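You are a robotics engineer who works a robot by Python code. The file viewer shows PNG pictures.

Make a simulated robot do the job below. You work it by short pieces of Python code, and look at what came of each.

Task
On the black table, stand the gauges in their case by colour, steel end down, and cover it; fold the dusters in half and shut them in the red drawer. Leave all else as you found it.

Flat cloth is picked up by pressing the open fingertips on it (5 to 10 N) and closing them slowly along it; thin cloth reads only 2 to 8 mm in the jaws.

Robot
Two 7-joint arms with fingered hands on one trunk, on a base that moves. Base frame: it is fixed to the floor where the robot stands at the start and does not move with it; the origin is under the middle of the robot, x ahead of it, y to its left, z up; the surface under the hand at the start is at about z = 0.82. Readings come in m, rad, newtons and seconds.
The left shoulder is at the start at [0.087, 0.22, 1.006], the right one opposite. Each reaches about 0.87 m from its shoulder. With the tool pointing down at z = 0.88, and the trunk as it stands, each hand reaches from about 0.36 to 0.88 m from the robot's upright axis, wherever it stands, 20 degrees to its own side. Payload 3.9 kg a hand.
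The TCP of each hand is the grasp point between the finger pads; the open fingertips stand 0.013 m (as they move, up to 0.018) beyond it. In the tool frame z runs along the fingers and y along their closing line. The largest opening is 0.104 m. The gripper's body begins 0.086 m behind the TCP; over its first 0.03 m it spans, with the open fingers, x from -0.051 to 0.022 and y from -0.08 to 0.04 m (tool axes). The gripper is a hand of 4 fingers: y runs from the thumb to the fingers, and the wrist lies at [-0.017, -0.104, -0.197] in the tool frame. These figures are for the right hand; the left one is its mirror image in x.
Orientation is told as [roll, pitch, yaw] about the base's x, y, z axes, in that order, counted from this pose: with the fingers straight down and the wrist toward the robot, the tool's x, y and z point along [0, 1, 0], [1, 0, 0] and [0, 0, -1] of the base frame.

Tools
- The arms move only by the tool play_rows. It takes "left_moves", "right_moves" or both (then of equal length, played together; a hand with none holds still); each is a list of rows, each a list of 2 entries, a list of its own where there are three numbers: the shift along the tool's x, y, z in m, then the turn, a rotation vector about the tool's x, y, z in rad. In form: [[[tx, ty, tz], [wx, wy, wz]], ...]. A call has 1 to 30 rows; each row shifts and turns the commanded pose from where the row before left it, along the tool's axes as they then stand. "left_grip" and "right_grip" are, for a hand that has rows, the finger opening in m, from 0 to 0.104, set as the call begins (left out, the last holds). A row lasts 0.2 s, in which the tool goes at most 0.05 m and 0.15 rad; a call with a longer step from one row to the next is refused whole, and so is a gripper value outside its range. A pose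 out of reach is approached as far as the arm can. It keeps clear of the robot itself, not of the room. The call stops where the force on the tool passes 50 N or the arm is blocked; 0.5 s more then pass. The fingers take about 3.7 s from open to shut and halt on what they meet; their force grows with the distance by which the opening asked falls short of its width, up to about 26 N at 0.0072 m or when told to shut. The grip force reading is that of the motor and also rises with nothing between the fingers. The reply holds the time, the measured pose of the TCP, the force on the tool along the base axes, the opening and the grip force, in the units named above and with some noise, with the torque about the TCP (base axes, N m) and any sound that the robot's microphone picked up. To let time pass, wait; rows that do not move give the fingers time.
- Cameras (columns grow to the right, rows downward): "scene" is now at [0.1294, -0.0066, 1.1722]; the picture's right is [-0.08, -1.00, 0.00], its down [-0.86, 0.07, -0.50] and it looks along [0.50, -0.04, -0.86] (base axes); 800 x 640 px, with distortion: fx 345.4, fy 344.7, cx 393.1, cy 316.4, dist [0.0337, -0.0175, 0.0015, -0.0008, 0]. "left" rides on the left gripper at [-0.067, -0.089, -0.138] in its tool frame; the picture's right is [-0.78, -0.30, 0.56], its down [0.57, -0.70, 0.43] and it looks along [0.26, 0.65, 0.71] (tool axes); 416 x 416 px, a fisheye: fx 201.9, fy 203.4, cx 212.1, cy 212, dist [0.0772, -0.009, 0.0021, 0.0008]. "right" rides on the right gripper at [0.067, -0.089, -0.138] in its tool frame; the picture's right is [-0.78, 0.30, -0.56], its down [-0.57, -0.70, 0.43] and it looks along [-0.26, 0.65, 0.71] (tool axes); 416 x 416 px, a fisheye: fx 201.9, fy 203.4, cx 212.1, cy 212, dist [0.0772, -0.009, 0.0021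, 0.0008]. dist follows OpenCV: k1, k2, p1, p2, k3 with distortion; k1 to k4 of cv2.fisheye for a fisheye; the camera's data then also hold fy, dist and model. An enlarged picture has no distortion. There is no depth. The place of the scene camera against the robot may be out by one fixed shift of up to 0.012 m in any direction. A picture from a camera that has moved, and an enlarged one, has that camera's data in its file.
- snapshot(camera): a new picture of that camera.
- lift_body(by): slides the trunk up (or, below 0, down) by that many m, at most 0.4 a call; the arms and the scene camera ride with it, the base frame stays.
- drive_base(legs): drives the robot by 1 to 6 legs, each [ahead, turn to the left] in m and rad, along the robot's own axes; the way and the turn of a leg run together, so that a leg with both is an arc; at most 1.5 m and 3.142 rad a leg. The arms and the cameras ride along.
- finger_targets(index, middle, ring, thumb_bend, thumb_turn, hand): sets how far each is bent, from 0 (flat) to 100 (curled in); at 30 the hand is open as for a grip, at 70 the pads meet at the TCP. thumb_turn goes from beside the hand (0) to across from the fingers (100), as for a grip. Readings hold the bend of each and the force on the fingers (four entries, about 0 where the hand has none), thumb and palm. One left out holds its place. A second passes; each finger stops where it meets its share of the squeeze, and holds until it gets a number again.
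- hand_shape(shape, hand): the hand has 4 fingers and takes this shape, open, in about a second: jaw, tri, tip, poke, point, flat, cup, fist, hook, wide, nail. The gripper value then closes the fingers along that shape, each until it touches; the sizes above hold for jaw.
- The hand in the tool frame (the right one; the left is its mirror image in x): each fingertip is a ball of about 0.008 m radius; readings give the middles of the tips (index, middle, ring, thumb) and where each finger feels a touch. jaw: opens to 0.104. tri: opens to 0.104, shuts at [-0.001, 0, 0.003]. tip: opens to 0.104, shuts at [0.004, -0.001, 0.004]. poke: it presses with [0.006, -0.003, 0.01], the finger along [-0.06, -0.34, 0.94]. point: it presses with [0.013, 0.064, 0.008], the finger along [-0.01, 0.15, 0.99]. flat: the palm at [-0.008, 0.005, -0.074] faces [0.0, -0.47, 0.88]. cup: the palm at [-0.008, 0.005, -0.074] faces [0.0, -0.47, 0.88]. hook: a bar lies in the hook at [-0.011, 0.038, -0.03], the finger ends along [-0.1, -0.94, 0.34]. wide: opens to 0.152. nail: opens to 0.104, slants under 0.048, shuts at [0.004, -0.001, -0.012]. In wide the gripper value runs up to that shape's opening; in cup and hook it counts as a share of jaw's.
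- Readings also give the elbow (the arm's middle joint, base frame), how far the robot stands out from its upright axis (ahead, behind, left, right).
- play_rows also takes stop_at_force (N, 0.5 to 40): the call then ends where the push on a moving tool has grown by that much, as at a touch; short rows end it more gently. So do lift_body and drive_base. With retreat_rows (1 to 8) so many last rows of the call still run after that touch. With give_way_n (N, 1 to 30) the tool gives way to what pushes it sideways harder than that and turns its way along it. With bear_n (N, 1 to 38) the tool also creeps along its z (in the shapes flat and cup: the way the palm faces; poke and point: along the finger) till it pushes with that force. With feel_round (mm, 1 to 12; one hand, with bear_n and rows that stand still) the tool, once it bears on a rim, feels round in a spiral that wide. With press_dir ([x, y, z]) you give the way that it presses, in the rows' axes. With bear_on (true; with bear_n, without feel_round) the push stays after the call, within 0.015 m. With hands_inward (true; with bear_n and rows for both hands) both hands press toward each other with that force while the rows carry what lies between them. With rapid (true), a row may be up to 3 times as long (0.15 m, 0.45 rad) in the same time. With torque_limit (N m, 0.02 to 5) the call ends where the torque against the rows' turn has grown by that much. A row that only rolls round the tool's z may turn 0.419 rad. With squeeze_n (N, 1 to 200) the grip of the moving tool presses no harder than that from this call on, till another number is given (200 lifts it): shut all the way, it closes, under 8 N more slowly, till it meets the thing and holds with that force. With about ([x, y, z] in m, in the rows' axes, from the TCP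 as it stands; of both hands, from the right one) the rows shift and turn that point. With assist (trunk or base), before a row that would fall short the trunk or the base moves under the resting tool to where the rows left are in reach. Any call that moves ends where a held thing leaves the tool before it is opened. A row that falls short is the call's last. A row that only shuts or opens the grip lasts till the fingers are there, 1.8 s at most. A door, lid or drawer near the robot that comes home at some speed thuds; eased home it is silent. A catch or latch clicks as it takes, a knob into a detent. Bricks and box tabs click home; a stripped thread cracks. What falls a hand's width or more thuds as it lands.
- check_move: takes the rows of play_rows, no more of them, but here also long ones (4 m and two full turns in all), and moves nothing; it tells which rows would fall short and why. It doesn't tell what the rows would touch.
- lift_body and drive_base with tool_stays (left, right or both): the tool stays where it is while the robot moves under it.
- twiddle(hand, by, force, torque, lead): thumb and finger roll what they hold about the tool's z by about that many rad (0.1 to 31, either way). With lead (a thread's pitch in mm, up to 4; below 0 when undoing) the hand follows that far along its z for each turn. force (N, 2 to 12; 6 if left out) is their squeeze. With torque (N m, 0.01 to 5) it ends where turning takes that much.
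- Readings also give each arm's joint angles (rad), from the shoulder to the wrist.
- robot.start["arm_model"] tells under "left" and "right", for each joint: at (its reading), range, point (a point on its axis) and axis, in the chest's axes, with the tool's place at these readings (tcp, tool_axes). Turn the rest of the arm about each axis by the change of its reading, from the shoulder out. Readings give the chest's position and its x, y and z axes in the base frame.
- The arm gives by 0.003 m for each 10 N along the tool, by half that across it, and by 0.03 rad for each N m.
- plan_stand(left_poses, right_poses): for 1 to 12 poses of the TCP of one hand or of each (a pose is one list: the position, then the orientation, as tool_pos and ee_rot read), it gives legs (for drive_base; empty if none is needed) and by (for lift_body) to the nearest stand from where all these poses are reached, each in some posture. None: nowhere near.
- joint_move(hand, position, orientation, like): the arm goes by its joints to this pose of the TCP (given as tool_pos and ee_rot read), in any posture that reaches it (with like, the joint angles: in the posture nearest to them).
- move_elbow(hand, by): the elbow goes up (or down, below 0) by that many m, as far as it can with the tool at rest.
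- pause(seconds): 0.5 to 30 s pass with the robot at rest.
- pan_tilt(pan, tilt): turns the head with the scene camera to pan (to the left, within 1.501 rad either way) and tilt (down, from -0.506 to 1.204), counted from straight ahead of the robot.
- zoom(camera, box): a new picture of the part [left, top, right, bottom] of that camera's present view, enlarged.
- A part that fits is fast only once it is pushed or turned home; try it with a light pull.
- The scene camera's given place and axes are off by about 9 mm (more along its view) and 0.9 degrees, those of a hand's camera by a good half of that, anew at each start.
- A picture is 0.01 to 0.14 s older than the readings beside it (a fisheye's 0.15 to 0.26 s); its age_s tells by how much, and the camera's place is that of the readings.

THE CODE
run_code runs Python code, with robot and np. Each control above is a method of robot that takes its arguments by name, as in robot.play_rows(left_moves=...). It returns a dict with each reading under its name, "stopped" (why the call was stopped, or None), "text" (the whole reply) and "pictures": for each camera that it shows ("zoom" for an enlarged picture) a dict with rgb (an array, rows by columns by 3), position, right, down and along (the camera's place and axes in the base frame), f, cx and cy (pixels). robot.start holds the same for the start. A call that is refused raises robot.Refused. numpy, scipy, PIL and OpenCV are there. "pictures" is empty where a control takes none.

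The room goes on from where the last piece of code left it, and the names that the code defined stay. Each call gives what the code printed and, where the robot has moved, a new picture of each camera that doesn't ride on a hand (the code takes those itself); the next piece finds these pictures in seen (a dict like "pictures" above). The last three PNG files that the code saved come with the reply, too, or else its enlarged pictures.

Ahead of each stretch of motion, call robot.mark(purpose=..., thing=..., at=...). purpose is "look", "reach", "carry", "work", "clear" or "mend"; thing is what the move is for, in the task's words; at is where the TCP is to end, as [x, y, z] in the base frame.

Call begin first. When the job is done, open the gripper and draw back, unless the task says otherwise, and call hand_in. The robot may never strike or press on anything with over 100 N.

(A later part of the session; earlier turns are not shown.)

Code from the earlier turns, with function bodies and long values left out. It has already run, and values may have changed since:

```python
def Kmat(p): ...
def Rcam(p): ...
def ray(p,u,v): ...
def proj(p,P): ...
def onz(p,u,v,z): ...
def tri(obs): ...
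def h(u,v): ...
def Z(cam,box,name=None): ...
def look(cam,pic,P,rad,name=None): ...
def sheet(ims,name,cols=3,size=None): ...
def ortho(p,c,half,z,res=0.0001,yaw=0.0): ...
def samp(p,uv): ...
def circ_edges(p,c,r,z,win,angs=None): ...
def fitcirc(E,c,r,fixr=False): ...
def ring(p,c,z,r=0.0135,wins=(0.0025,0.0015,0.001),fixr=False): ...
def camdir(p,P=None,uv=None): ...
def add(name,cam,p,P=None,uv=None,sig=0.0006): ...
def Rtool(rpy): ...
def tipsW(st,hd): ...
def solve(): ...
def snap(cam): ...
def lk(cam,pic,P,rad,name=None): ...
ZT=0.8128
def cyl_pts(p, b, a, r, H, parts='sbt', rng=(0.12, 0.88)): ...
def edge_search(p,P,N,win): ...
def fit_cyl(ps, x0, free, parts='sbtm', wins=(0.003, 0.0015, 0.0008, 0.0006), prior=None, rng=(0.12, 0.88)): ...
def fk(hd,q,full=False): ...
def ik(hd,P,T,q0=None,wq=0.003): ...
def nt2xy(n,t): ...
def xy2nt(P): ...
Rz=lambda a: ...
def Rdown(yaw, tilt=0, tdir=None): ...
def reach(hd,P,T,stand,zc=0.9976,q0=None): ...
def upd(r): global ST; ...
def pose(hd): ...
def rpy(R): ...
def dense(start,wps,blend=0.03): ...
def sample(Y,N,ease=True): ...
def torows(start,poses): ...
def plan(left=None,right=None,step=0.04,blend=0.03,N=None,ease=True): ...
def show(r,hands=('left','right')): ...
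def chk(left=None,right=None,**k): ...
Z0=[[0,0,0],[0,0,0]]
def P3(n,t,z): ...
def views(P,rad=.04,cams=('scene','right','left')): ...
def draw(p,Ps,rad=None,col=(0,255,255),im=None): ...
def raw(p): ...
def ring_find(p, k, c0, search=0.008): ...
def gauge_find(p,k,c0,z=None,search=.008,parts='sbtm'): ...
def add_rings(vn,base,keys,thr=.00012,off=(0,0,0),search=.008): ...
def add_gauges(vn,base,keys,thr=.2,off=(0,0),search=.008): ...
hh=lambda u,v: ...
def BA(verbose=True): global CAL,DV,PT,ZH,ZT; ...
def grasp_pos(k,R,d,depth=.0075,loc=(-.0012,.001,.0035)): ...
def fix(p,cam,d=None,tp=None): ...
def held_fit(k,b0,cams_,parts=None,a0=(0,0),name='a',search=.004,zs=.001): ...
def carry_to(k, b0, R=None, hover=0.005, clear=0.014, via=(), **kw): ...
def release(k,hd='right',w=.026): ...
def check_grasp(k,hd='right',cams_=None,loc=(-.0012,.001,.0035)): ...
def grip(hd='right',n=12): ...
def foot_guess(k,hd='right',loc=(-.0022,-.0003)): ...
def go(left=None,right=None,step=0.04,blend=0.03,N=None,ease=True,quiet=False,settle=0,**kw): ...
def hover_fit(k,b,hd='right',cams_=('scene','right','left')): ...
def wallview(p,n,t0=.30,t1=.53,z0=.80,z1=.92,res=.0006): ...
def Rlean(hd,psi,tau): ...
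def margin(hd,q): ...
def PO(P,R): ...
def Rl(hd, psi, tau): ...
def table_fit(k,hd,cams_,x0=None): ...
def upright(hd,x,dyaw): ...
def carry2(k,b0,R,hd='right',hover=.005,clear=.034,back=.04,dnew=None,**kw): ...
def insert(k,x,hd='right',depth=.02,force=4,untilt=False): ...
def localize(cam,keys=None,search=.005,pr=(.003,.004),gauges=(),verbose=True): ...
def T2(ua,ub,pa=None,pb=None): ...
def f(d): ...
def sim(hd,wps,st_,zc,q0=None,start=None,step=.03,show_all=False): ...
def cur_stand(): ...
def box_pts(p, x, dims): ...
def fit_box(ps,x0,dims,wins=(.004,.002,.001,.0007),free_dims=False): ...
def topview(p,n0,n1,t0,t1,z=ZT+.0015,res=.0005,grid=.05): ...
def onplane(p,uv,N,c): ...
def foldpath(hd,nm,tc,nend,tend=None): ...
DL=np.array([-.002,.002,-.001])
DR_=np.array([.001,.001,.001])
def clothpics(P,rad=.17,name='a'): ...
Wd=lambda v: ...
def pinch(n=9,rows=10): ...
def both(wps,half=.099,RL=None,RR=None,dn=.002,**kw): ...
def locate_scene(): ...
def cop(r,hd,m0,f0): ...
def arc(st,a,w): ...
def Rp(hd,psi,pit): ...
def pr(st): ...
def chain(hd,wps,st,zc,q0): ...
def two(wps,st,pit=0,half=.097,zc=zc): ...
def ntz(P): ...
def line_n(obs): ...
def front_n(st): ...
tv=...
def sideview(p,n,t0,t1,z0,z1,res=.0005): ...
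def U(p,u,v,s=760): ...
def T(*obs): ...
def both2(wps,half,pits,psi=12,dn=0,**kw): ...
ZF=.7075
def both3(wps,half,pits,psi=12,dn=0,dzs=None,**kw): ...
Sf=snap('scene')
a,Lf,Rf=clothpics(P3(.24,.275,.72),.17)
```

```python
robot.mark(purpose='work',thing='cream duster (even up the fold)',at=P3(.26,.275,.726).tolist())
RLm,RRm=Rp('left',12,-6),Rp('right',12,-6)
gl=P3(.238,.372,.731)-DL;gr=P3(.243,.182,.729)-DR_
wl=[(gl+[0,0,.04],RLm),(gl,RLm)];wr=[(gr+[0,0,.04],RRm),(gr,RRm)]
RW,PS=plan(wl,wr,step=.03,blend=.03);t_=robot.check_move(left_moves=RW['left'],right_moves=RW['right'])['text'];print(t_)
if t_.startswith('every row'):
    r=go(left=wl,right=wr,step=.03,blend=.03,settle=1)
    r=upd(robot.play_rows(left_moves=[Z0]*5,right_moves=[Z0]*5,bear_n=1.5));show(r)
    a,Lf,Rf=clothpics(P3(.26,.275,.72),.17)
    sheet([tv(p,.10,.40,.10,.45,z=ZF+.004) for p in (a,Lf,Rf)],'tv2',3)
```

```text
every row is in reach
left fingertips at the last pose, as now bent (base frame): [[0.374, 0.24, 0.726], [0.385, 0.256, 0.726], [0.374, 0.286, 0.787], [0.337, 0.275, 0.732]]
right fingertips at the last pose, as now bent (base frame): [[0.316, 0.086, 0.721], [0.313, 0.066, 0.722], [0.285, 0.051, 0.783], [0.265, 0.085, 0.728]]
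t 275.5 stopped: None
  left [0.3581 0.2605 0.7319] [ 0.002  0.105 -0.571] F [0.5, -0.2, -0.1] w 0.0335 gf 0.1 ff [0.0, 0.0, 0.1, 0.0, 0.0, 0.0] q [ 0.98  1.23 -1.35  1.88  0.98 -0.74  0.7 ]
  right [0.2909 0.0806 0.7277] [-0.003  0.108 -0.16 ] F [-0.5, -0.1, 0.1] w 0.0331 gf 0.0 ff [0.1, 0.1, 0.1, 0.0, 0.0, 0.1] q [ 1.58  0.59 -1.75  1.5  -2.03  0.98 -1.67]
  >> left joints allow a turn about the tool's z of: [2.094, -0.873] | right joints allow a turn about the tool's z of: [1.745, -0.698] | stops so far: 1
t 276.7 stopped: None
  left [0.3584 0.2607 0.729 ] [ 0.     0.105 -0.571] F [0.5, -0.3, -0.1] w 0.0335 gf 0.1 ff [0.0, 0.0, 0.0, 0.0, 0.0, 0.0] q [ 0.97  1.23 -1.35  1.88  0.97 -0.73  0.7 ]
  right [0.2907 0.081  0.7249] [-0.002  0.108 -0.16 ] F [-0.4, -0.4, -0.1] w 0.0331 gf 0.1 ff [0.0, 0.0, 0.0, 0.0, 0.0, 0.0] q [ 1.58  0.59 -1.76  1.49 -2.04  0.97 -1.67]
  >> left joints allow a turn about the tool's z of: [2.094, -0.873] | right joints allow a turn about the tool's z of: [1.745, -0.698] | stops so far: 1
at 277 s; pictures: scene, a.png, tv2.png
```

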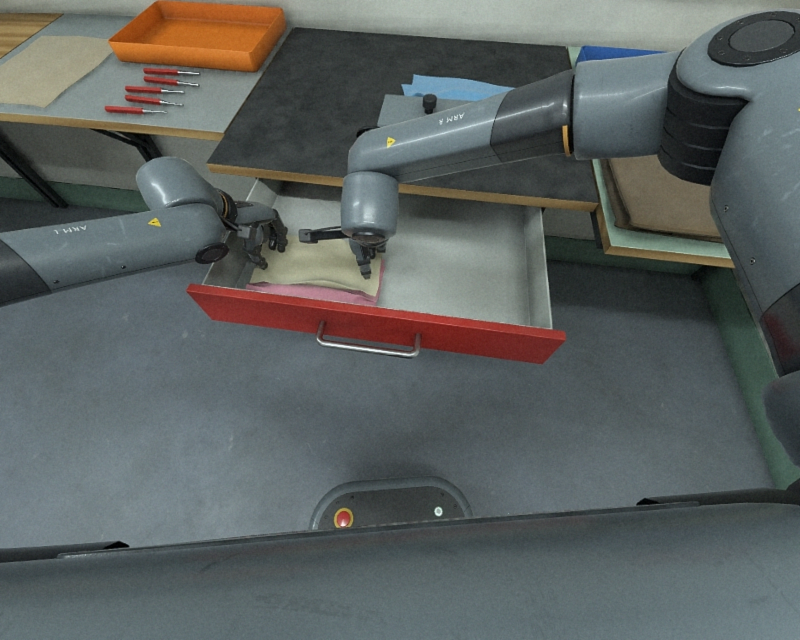

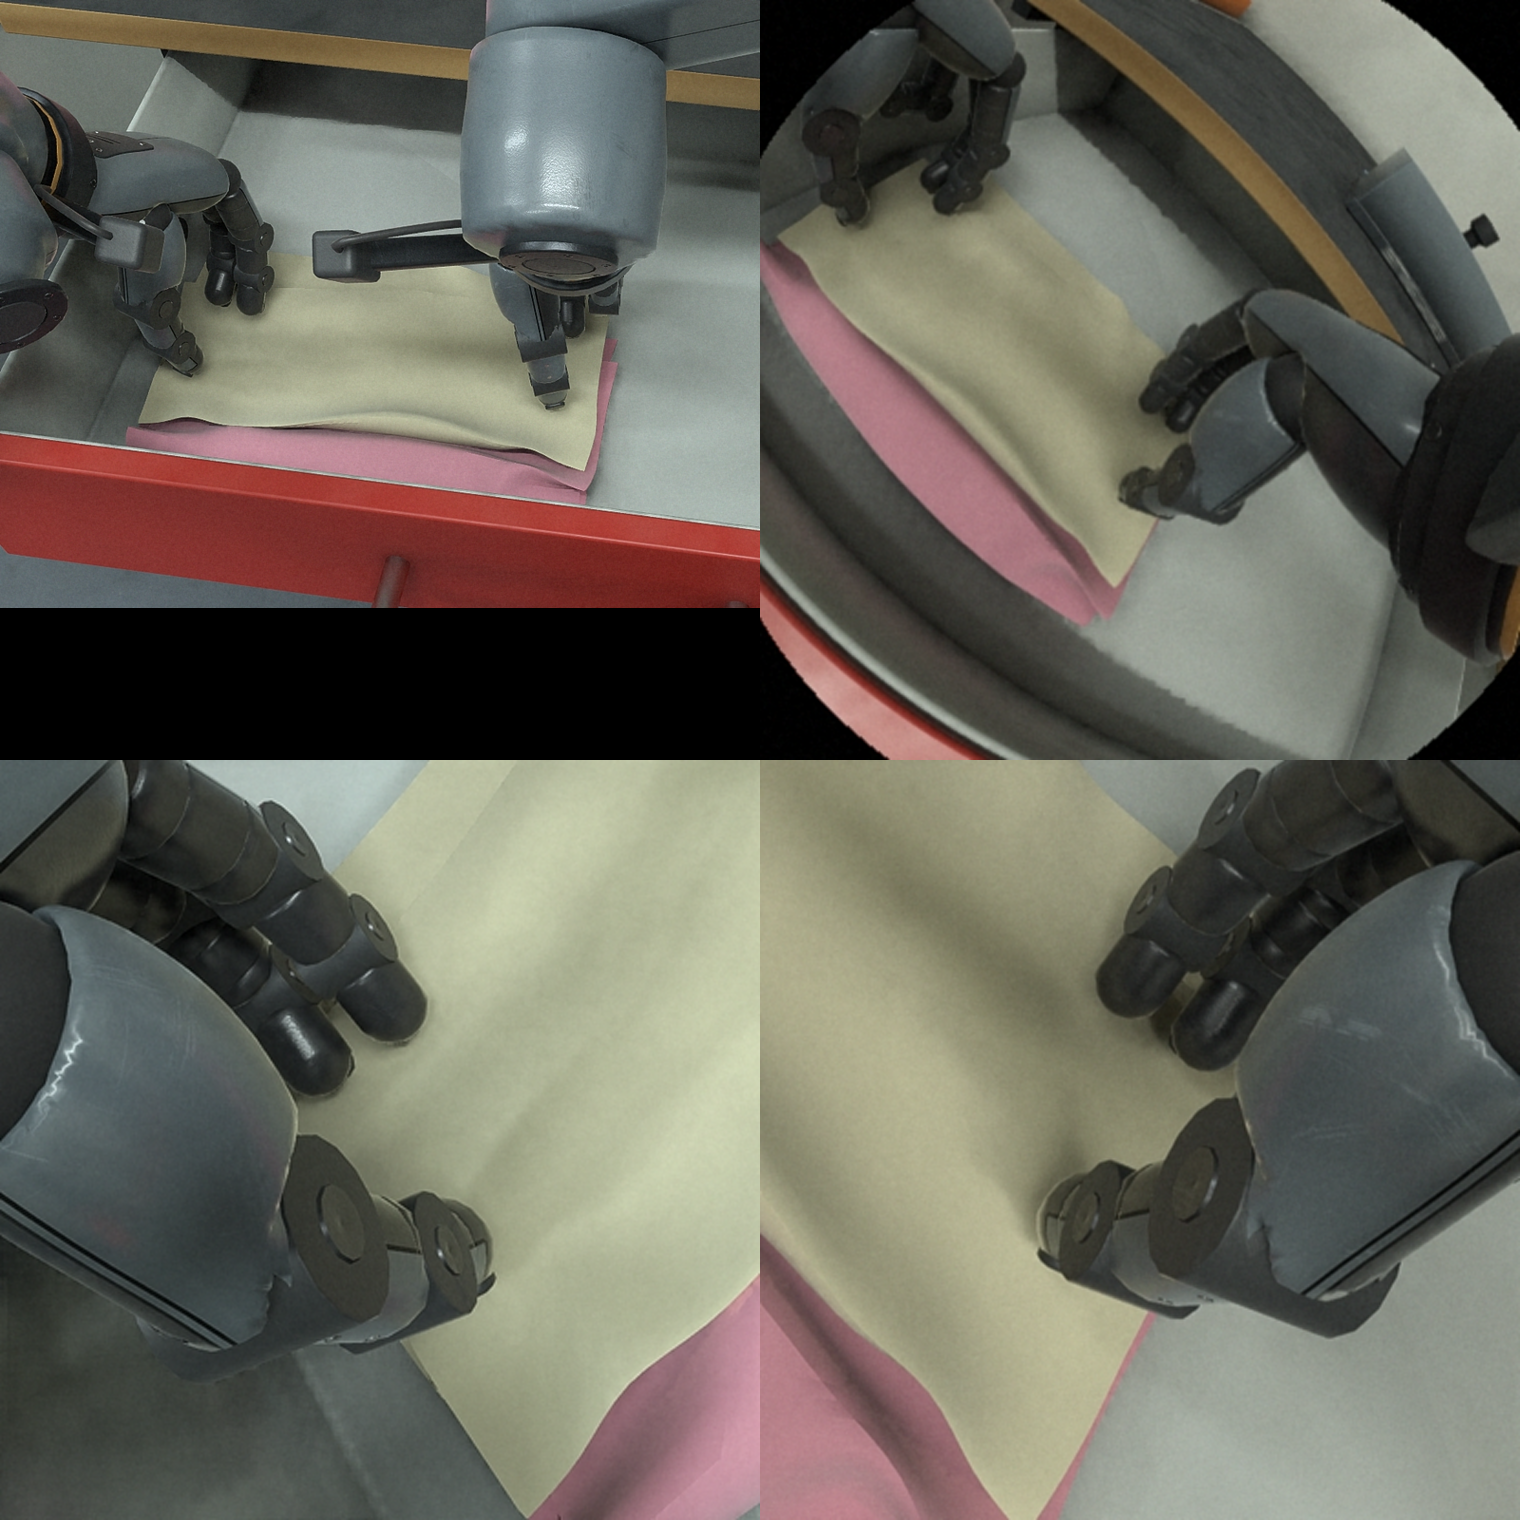

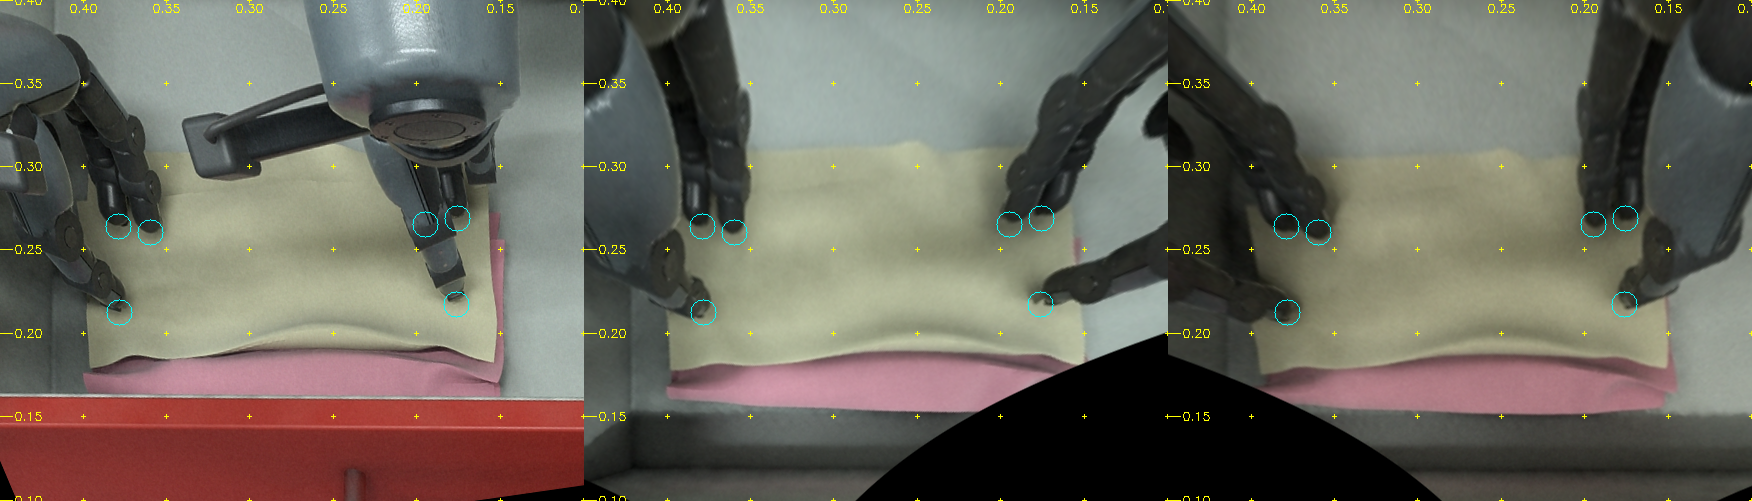

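```python
def rel(dl,dr,**kw):
    rows={}
    for hd,ds in(('left',dl),('right',dr)):
        if ds is not None: R=pose(hd)[1];rows[hd+'_moves']=[[(R.T@P3(*d)).round(5).tolist(),[0,0,0]] for d in ds]
    return upd(robot.play_rows(**rows,**kw))
ds=[(0,0,-.002),(.004,0,0),(.004,0,0),(.004,0,0),(0,0,0),(0,0,0)]
r=rel(ds,ds);show(r)
a,Lf,Rf=clothpics(P3(.26,.275,.72),.17)
sheet([tv(p,.10,.40,.10,.45,z=ZF+.004) for p in (a,Lf,Rf)],'tv2',3)
```

```text
t 278.0 stopped: None
  left [0.369  0.2562 0.7269] [ 0.     0.105 -0.571] F [0.4, -0.3, 0.3] w 0.0335 gf 0.1 ff [0.0, 0.0, 0.1, 0.0, 0.0, 0.0] q [ 0.99  1.19 -1.35  1.83  0.99 -0.73  0.68]
  right [0.3018 0.0764 0.723 ] [-0.003  0.108 -0.16 ] F [-0.5, -0.2, 0.1] w 0.0331 gf 0.0 ff [0.1, 0.0, 0.0, 0.0, 0.0, 0.0] q [ 1.57  0.58 -1.75  1.45 -2.02  0.96 -1.71]
  >> left joints allow a turn about the tool's z of: [1.92, -0.873] | right joints allow a turn about the tool's z of: [1.745, -0.698] | stops so far: 1
at 278 s; pictures: scene, a.png, tv2.png
```

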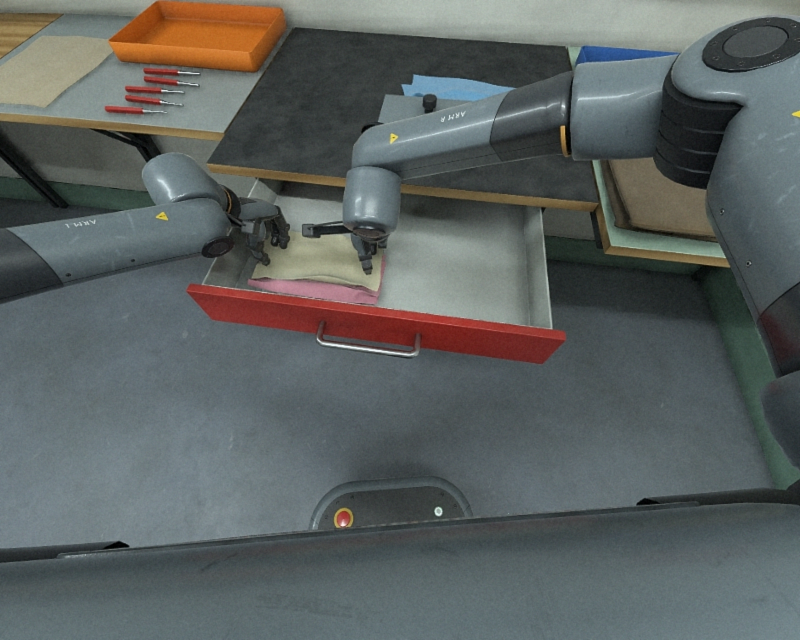

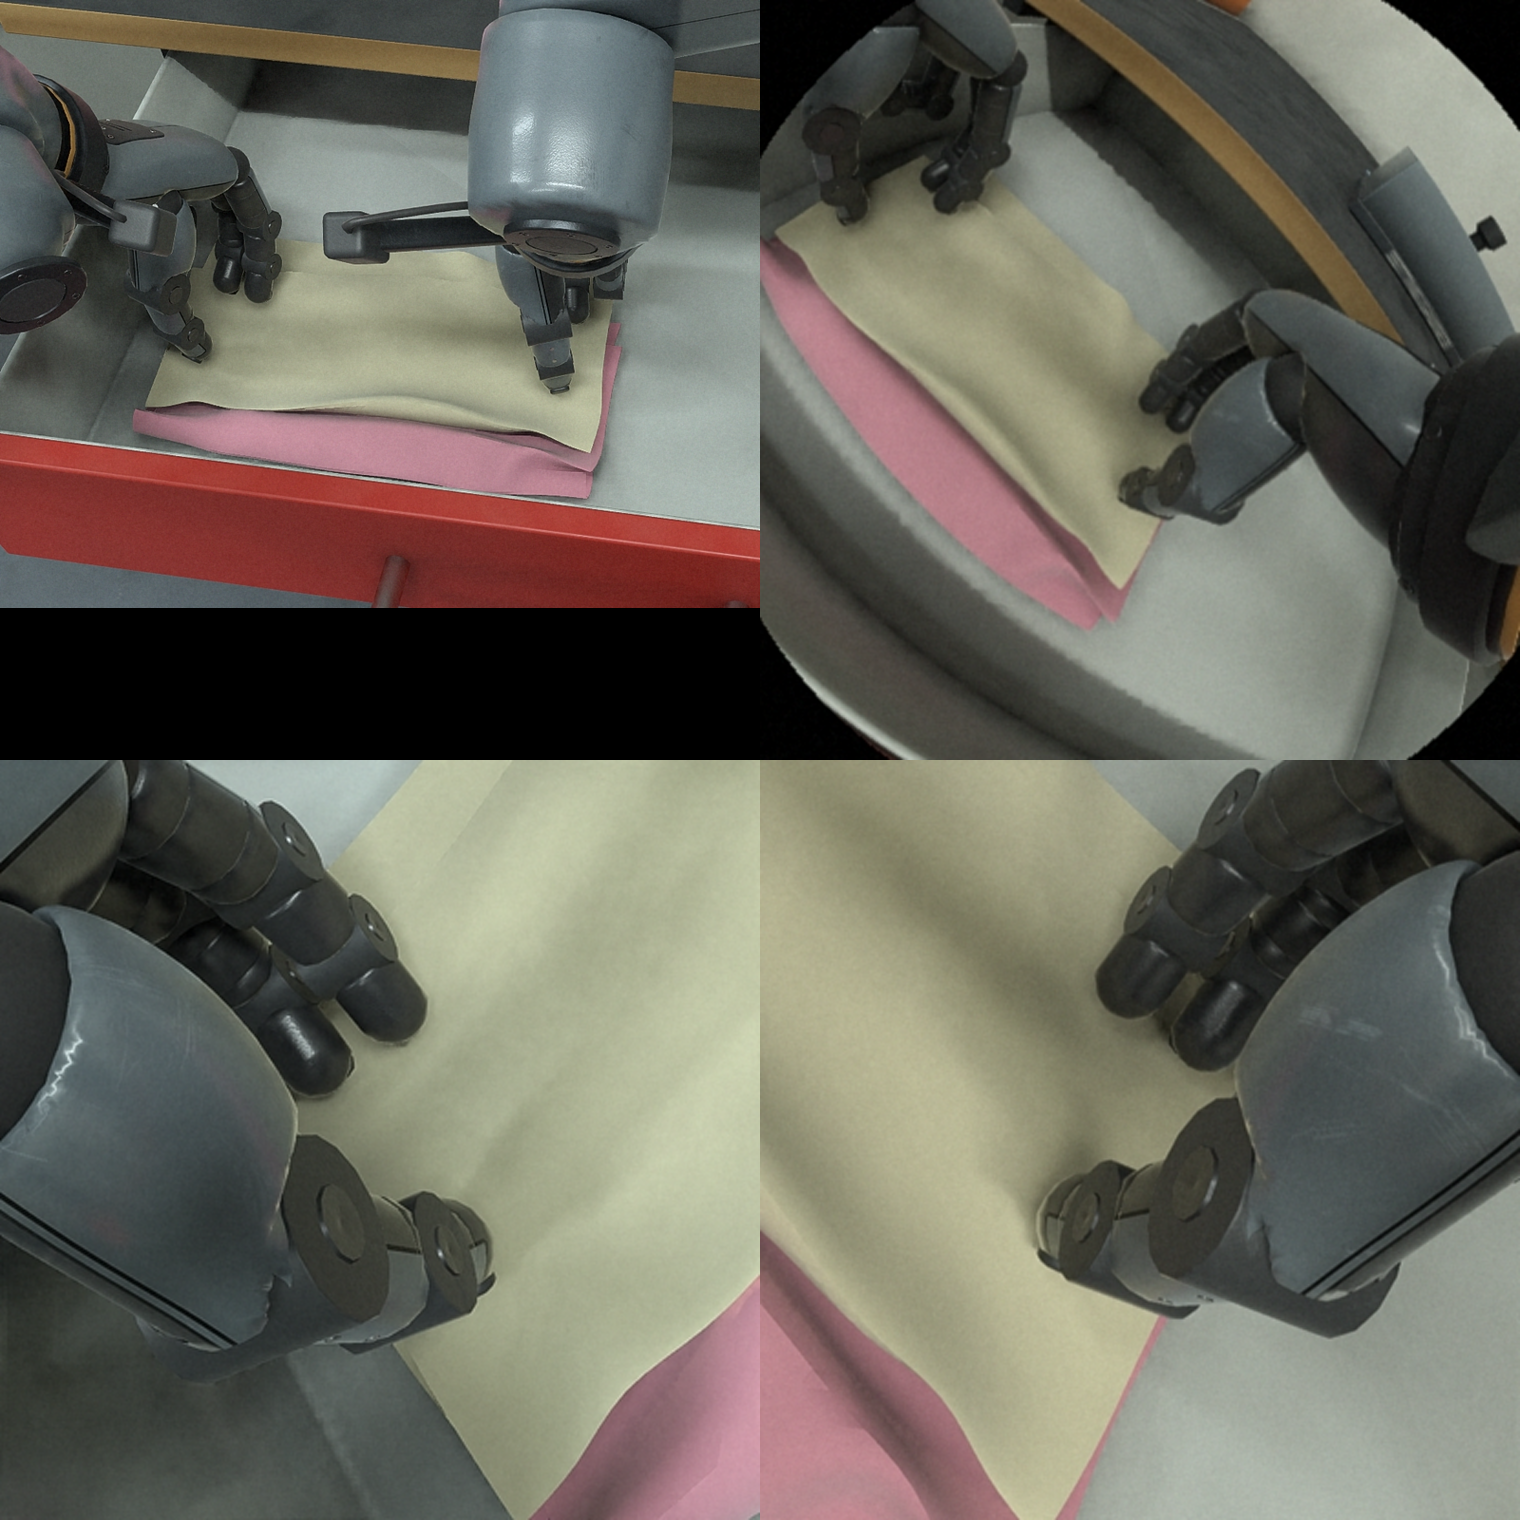

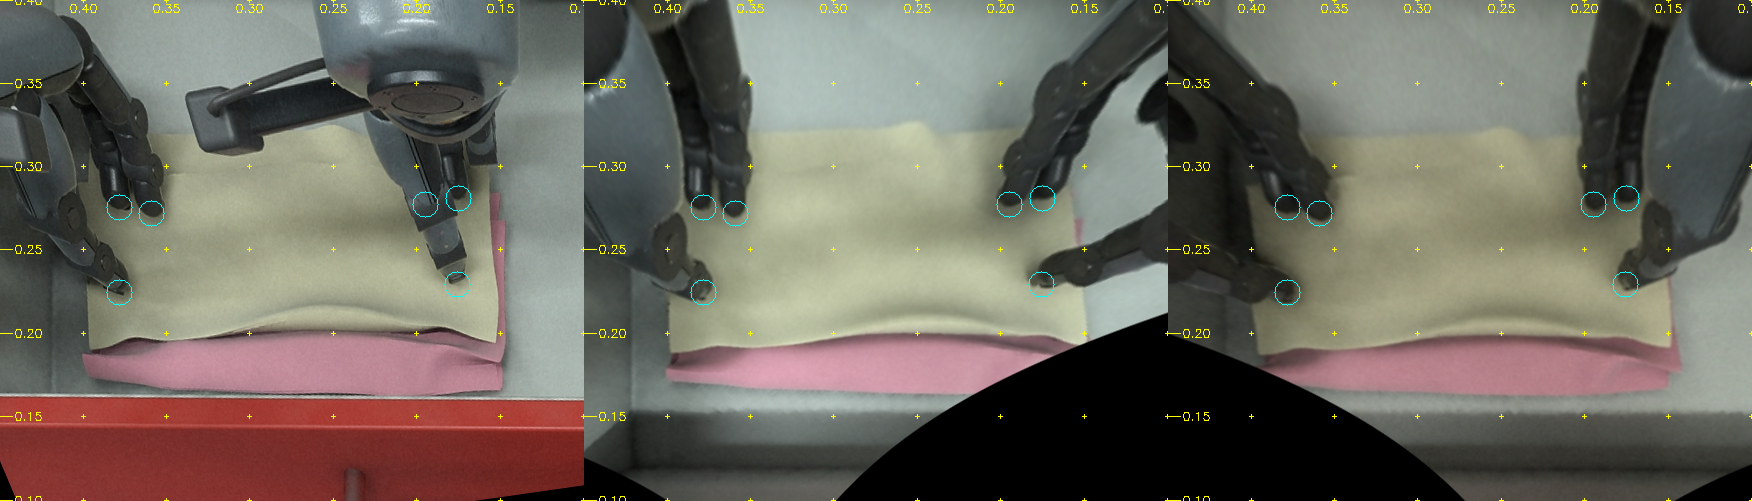

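```python
Bc,zc=cur_stand()
for a_,w_ in[(.19,-.1),(.2,-.1),(.2,-.15),(.21,-.1),(.21,-.15)]:
    A=arc(Bc,a_,w_);o=[]
    for hd,t_,n_,q in(('left',.125,.685,[1.4,.5,-1.1,.8,1.4,-.85,-.1]),('right',-.065,.675,[1.6,.5,-1.6,.9,-1.75,.9,-2.2])):
        qq,e=reach(hd,P3(n_,t_,.832),Rp(hd,12,-1),A,zc,np.array(q));o.append((round(e,4),qq[3].round(2)))
    print(a_,w_,pr(A),round(front_n(A),3),o)
```

```text
0.19 -0.1 [-0.109  0.074  0.104] 0.311 [(np.float64(0.0043), np.float64(0.37)), (np.float64(0.0001), np.float64(0.83))]
0.2 -0.1 [-0.099  0.076  0.104] 0.301 [(np.float64(0.0001), np.float64(0.54)), (np.float64(0.0001), np.float64(0.91))]
0.2 -0.15 [-0.098  0.071  0.054] 0.302 [(np.float64(0.0001), np.float64(0.79)), (np.float64(0.0001), np.float64(0.83))]
0.21 -0.1 [-0.089  0.077  0.104] 0.292 [(np.float64(0.0001), np.float64(0.73)), (np.float64(0.0001), np.float64(0.98))]
0.21 -0.15 [-0.088  0.072  0.054] 0.293 [(np.float64(0.0001), np.float64(0.9)), (np.float64(0.0001), np.float64(0.9))]
at 278 s; pictures: none, as the robot has not moved
```

```python
LEG=(.195,-.15);A=arc(Bc,*LEG)
def pre(P,R,A,Bc):
    dh=Bc[2]-A[2];Q=Rz(dh);return (np.r_[Bc[:2],0]+Q@(np.array(P)-np.r_[A[:2],0]),Q@R)
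tl=pre(P3(.58,.128,.96)-DL,Rp('left',12,0),A,Bc);tr=pre(P3(.58,-.062,.96)-DR_,Rp('right',12,0),A,Bc)
print(ntz(tl[0]),ntz(tr[0]))
pl,pr_=pose('left'),pose('right')
wl=[(pl[0]+[0,0,.06],pl[1]),(P3(.25,.36,.86),Rp('left',11,-4)),(P3(.31,.27,.945),Rp('left',7,-2)),tl]
wr=[(pr_[0]+[0,0,.06],pr_[1]),(P3(.26,.17,.86),Rp('right',13,-4)),(P3(.33,.08,.945),Rp('right',17,-2)),tr]
print(sim('left',wl,*cur_stand()),sim('right',wr,*cur_stand()))
RW,PS=plan(wl,wr,step=.04,blend=.04);t_=robot.check_move(left_moves=RW['left'],right_moves=RW['right'])['text'];print(t_)
if t_.startswith('every row'):
    robot.mark(purpose='reach',thing='blue duster (folded)',at=P3(.68,.033,.833).tolist())
    r=go(left=wl,right=wr,step=.04,blend=.04)
    r=upd(robot.drive_base(legs=[list(LEG)]));show(r);print(pr(cur_stand()[0]))
    r=upd(r);Sf=snap('scene');Lf=snap('left');Rf=snap('right')
    ps=[lk(c,p,P3(.69,.035,ZT),.16) for c,p in(('scene',Sf),('left',Lf),('right',Rf))]
    sheet([tv(p,.57,.82,-.15,.22) for p in ps],'tv2',3);sheet(ps,'a',3,620)
```

```text
[0.3732 0.2036 0.961 ] [0.3985 0.0151 0.959 ]
{'err': np.float64(0.0), 'elbow_min': array([0.26, 0.45, 1.06]), 'q4': (np.float64(1.57), np.float64(2.01)), 'qend': array([ 1.5 ,  0.78, -1.25,  1.57,  1.14, -1.17,  0.92])} {'err': np.float64(0.0), 'elbow_min': array([ 0.37, -0.28,  1.12]), 'q4': (np.float64(1.4), np.float64(1.63)), 'qend': array([ 1.67,  1.17, -1.55,  1.4 , -1.55,  0.93, -2.66])}
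every row is in reach
left fingertips at the last pose, as now bent (base frame): [[0.44, 0.037, 0.957], [0.448, 0.055, 0.957], [0.427, 0.086, 1.015], [0.397, 0.066, 0.958]]
right fingertips at the last pose, as now bent (base frame): [[0.402, -0.12, 0.955], [0.402, -0.14, 0.955], [0.37, -0.159, 1.013], [0.351, -0.129, 0.956]]
t 280.8 stopped: None
  left [0.4208 0.0558 0.9604] [ 0.003 -0.002 -0.429] F [0.5, -0.2, -0.1] w 0.0335 gf 0.0 ff [0.0, 0.0, 0.1, 0.0, 0.0, 0.0] q [ 1.5   0.78 -1.24  1.57  1.14 -1.18  0.92]
  right [ 0.3775 -0.1288  0.9595] [-0.002 -0.002 -0.009] F [-0.4, -0.2, 0.0] w 0.0331 gf 0.0 ff [0.0, 0.1, 0.1, 0.0, 0.0, 0.1] q [ 1.68  1.18 -1.54  1.4  -1.55  0.94 -2.66]
  >> left joints allow a turn about the tool's z of: [1.396, -1.047] | right joints allow a turn about the tool's z of: [2.094, -0.175] | stops so far: 1
t 282.9 stopped: None
  left [ 0.5941 -0.091   0.9591] [ 0.003  0.001 -0.579] F [0.5, -0.5, -0.5] w 0.0335 gf 0.0 ff [0.0, 0.0, 0.0, 0.0, 0.0, 0.0] q [ 1.5   0.78 -1.24  1.57  1.14 -1.18  0.92]
  right [ 0.5236 -0.2672  0.9579] [-0.002  0.    -0.157] F [-0.4, -0.3, 0.0] w 0.0331 gf 0.1 ff [0.0, 0.0, 0.1, 0.0, 0.0, 0.0] q [ 1.68  1.18 -1.54  1.4  -1.55  0.94 -2.66]
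  >> stops so far: 1
[-0.098  0.07   0.055]
at 283 s; pictures: scene, tv2.png, a.png
```

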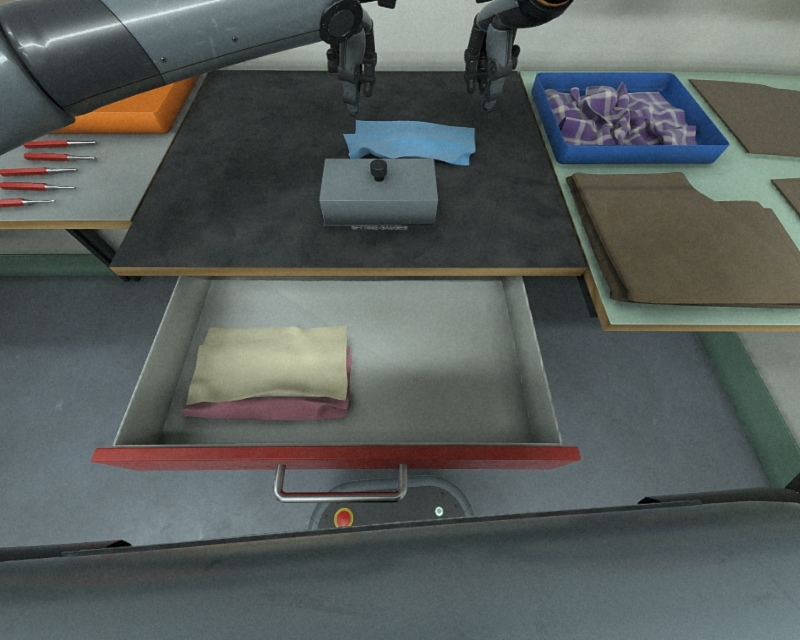

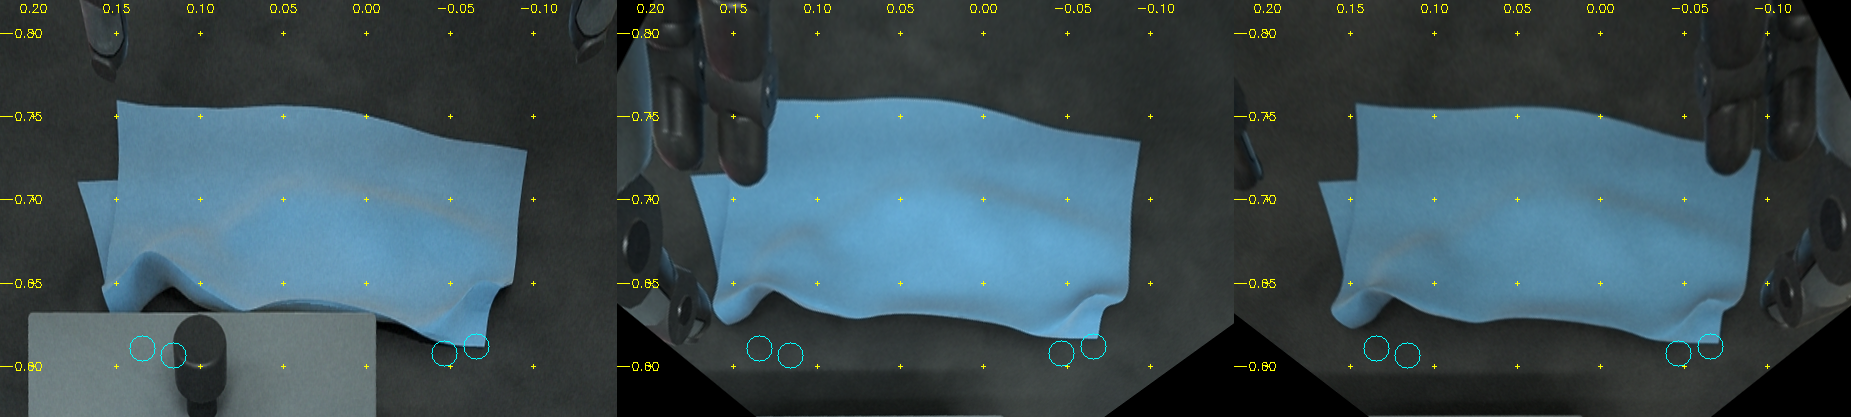

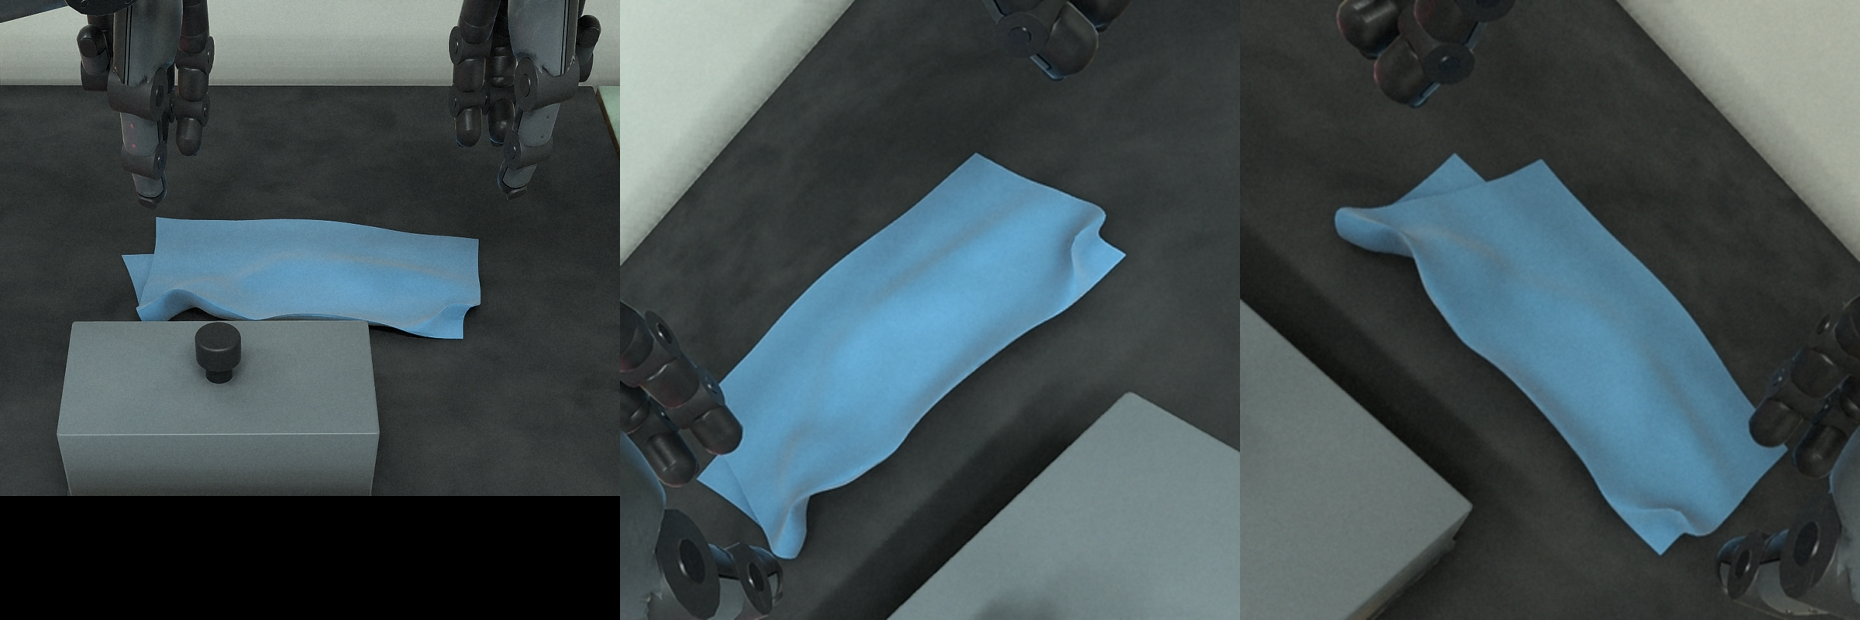

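```python
RLs,RRs=Rp('left',9,-10),Rp('right',3,-10)
fo=np.array([0,.025,.0035])
def ft(n,t,R,z,Dd): P=P3(n,t,0)-R@fo-Dd;P[2]=z;return P
gl=ft(.746,.118,RLs,.840,DL);gr=ft(.724,-.066,RRs,.8365,DR_)
wl=[(gl+P3(-.01,0,.06),RLs),(gl,RLs)];wr=[(gr+P3(-.01,0,.06),RRs),(gr,RRs)]
RW,PS=plan(wl,wr,step=.035,blend=.04);t_=robot.check_move(left_moves=RW['left'],right_moves=RW['right'])['text'];print(t_)
print(sim('left',wl,*cur_stand()),sim('right',wr,*cur_stand()))
```

```text
left hand would fall short: row 5, 6, 7 (row 5: the arm is stretched; short by 0.031 m and 0.035 rad; no clear posture reaches the last pose from here; it does with the base 0.2 m ahead and 0.0 to the left; with assist the robot looks for a place from which the rows are in reach)
right hand would fall short: row 7 (row 7: joint 7 at its end (1 is at the shoulder); short by 0.019 m and 0.0 rad; another posture of the arm reaches the last pose; with assist the robot looks for a place from which the rows are in reach)
left fingertips at the last pose, as now bent (base frame): [[0.735, -0.167, 0.833], [0.745, -0.15, 0.833], [0.736, -0.122, 0.896], [0.697, -0.134, 0.843]]
right fingertips at the last pose, as now bent (base frame): [[0.653, -0.314, 0.83], [0.646, -0.333, 0.83], [0.62, -0.344, 0.892], [0.602, -0.307, 0.839]]
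{'err': np.float64(0.0369), 'elbow_min': array([0.37, 0.14, 1.07]), 'q4': (np.float64(0.36), np.float64(1.35)), 'qend': array([ 1.57,  0.13, -1.54,  0.36,  1.57, -0.87,  0.42])} {'err': np.float64(0.0081), 'elbow_min': array([ 0.38, -0.27,  1.08]), 'q4': (np.float64(0.4), np.float64(1.23)), 'qend': array([ 1.45,  0.55, -1.38,  0.4 , -1.56,  1.  , -2.97])}
at 283 s; pictures: scene
```

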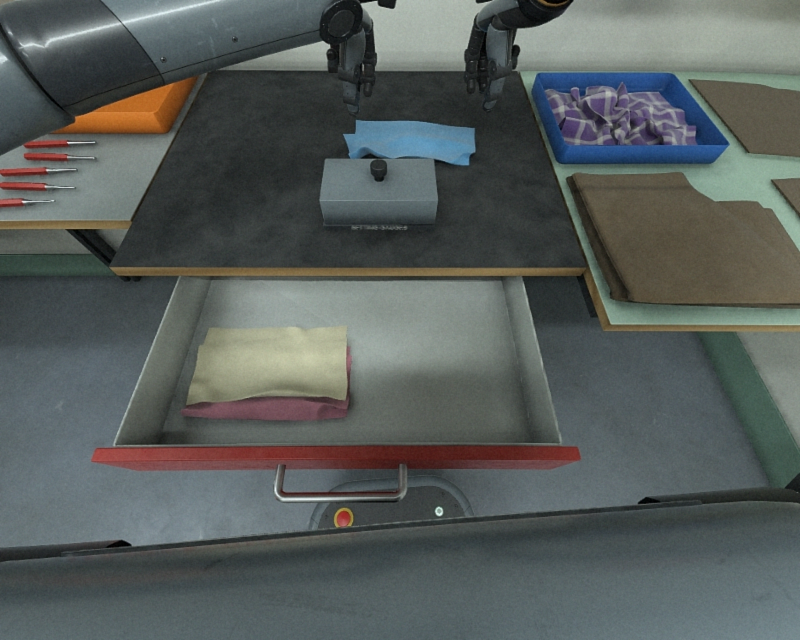

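```python
RLs,RRs=Rp('left',12,20),Rp('right',9,20)
to=np.array([0,-.025,.0035])
def tt(n,t,R,zb,Dd): return P3(n,t,zb+.008)-R@to-Dd
gl=tt(.746,.118,RLs,ZT+.009,DL);gr=tt(.723,-.064,RRs,ZT+.006,DR_)
wl=[(gl+P3(-.02,0,.06),RLs),(gl,RLs)];wr=[(gr+P3(-.02,0,.06),RRs),(gr,RRs)]
RW,PS=plan(wl,wr,step=.035,blend=.04);t_=robot.check_move(left_moves=RW['left'],right_moves=RW['right'])['text'];print(t_)
s1_,s2_=sim('left',wl,*cur_stand()),sim('right',wr,*cur_stand());print(s1_,s2_)
if t_.startswith('every row'):
    robot.mark(purpose='work',thing='blue duster (even up the fold)',at=((gl+gr)/2+P3(-.028,.02,0)).tolist())
    r=go(left=wl,right=wr,step=.035,blend=.04,settle=2)
    a,Lf,Rf=clothpics(P3(.69,.035,ZT),.16)
    sheet([tv(p,.57,.82,-.15,.22) for p in (a,Lf,Rf)],'tv2',3)
```

```text
left hand would fall short: row 8, 9 (row 8: the arm is stretched; short by 0.009 m and 0.0 rad; no clear posture reaches the last pose from here; it does with the base 0.1 m ahead and 0.0 to the left; with assist the robot looks for a place from which the rows are in reach)
left fingertips at the last pose, as now bent (base frame): [[0.775, -0.192, 0.856], [0.785, -0.176, 0.856], [0.754, -0.133, 0.899], [0.739, -0.159, 0.839]]
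right fingertips at the last pose, as now bent (base frame): [[0.698, -0.321, 0.851], [0.693, -0.34, 0.851], [0.641, -0.348, 0.894], [0.649, -0.319, 0.834]]
{'err': np.float64(0.0072), 'elbow_min': array([0.37, 0.15, 1.04]), 'q4': (np.float64(0.36), np.float64(1.47)), 'qend': array([ 1.51,  0.11, -1.8 ,  0.36,  1.43, -0.34,  0.69])} {'err': np.float64(0.0), 'elbow_min': array([ 0.36, -0.33,  1.08]), 'q4': (np.float64(0.76), np.float64(1.34)), 'qend': array([ 1.42,  0.75, -1.54,  0.76, -1.71,  0.39, -2.72])}
at 283 s; pictures: scene
```

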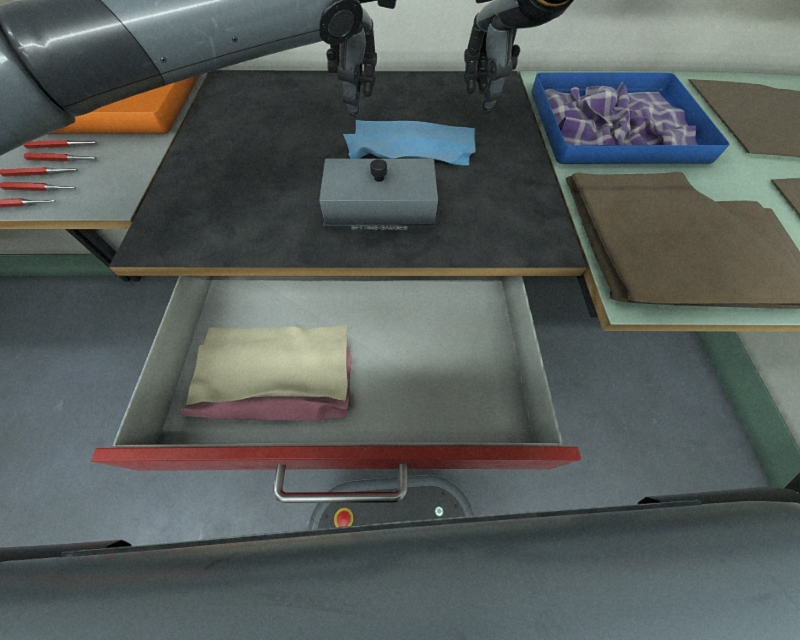

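```python
for psi,pit in[(12,24),(12,27),(16,24),(8,27),(4,27)]:
    R_=Rp('left',psi,pit);g=tt(.745,.120,R_,ZT+.003,DL);w_=[(g+P3(-.02,0,.06),R_),(g,R_)]
    RW,PS=plan(w_,None,step=.035,blend=.04);print(psi,pit,robot.check_move(left_moves=RW['left'])['text'].split('\n')[0][:110],sim('left',w_,*cur_stand()))
```

```text
12 24 every row is in reach {'err': np.float64(0.0006), 'elbow_min': array([0.37, 0.16, 1.03]), 'q4': (np.float64(0.39), np.float64(1.48)), 'qend': array([ 1.41,  0.14, -1.5 ,  0.39,  0.98, -0.33,  0.79])}
12 27 every row is in reach {'err': np.float64(0.0001), 'elbow_min': array([0.37, 0.18, 1.02]), 'q4': (np.float64(0.51), np.float64(1.49)), 'qend': array([ 1.35,  0.21, -1.4 ,  0.51,  0.64, -0.33,  1.01])}
16 24 every row is in reach {'err': np.float64(0.0012), 'elbow_min': array([0.37, 0.16, 1.03]), 'q4': (np.float64(0.38), np.float64(1.48)), 'qend': array([ 1.43,  0.14, -1.5 ,  0.38,  1.19, -0.3 ,  0.57])}
8 27 every row is in reach {'err': np.float64(0.0001), 'elbow_min': array([0.37, 0.18, 1.02]), 'q4': (np.float64(0.5), np.float64(1.5)), 'qend': array([ 1.35,  0.19, -1.42,  0.5 ,  0.55, -0.38,  1.15])}
4 27 every row is in reach {'err': np.float64(0.0001), 'elbow_min': array([0.37, 0.17, 1.02]), 'q4': (np.float64(0.48), np.float64(1.49)), 'qend': array([ 1.36,  0.17, -1.46,  0.48,  0.51, -0.44,  1.26])}
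at 283 s; pictures: scene
```

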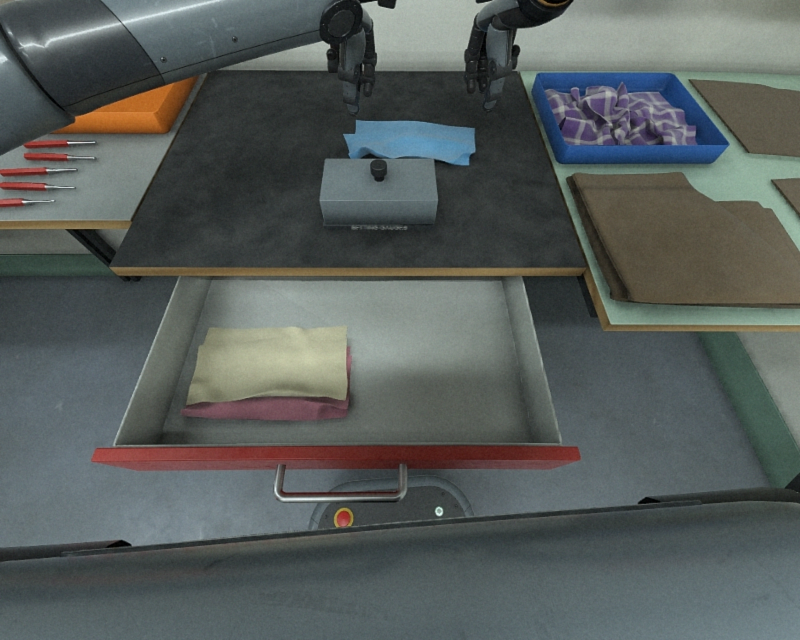

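```python
RLs,RRs=Rp('left',12,26),Rp('right',9,20)
gl=tt(.745,.120,RLs,ZT+.010,DL);gr=tt(.723,-.064,RRs,ZT+.006,DR_)
wl=[(gl+P3(-.02,0,.06),RLs),(gl,RLs)];wr=[(gr+P3(-.02,0,.06),RRs),(gr,RRs)]
RW,PS=plan(wl,wr,step=.035,blend=.04);t_=robot.check_move(left_moves=RW['left'],right_moves=RW['right'])['text'];print(t_)
if t_.startswith('every row'):
    robot.mark(purpose='work',thing='blue duster (even up the fold)',at=((gl+gr)/2+P3(-.028,.02,0)).tolist())
    r=go(left=wl,right=wr,step=.035,blend=.04,settle=2)
    a,Lf,Rf=clothpics(P3(.69,.035,ZT),.16)
    sheet([tv(p,.57,.82,-.15,.22) for p in (a,Lf,Rf)],'tv2',3)
```

```text
every row is in reach
left fingertips at the last pose, as now bent (base frame): [[0.773, -0.189, 0.862], [0.784, -0.172, 0.862], [0.749, -0.127, 0.9], [0.739, -0.156, 0.84]]
right fingertips at the last pose, as now bent (base frame): [[0.698, -0.321, 0.851], [0.693, -0.34, 0.851], [0.641, -0.348, 0.894], [0.649, -0.319, 0.834]]
t 285.2 stopped: None
  left [ 0.7576 -0.168   0.8537] [ 0.002 -0.457 -0.578] F [0.7, -0.4, 0.2] w 0.0335 gf 0.0 ff [0.0, 0.0, 0.0, 0.0, 0.0, 0.1] q [ 1.37  0.21 -1.4   0.52  0.71 -0.35  0.95]
  right [ 0.6718 -0.3244  0.8454] [ 0.    -0.354 -0.213] F [-0.5, -0.1, 0.4] w 0.0331 gf 0.1 ff [0.1, 0.0, 0.0, 0.0, 0.1, 0.0] q [ 1.42  0.76 -1.54  0.77 -1.73  0.39 -2.7 ]
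  >> left joints allow a turn about the tool's z of: [0.0, -0.349] | right joints allow a turn about the tool's z of: [0.0, 0.0] | stops so far: 1
at 285 s; pictures: scene, a.png, tv2.png
```

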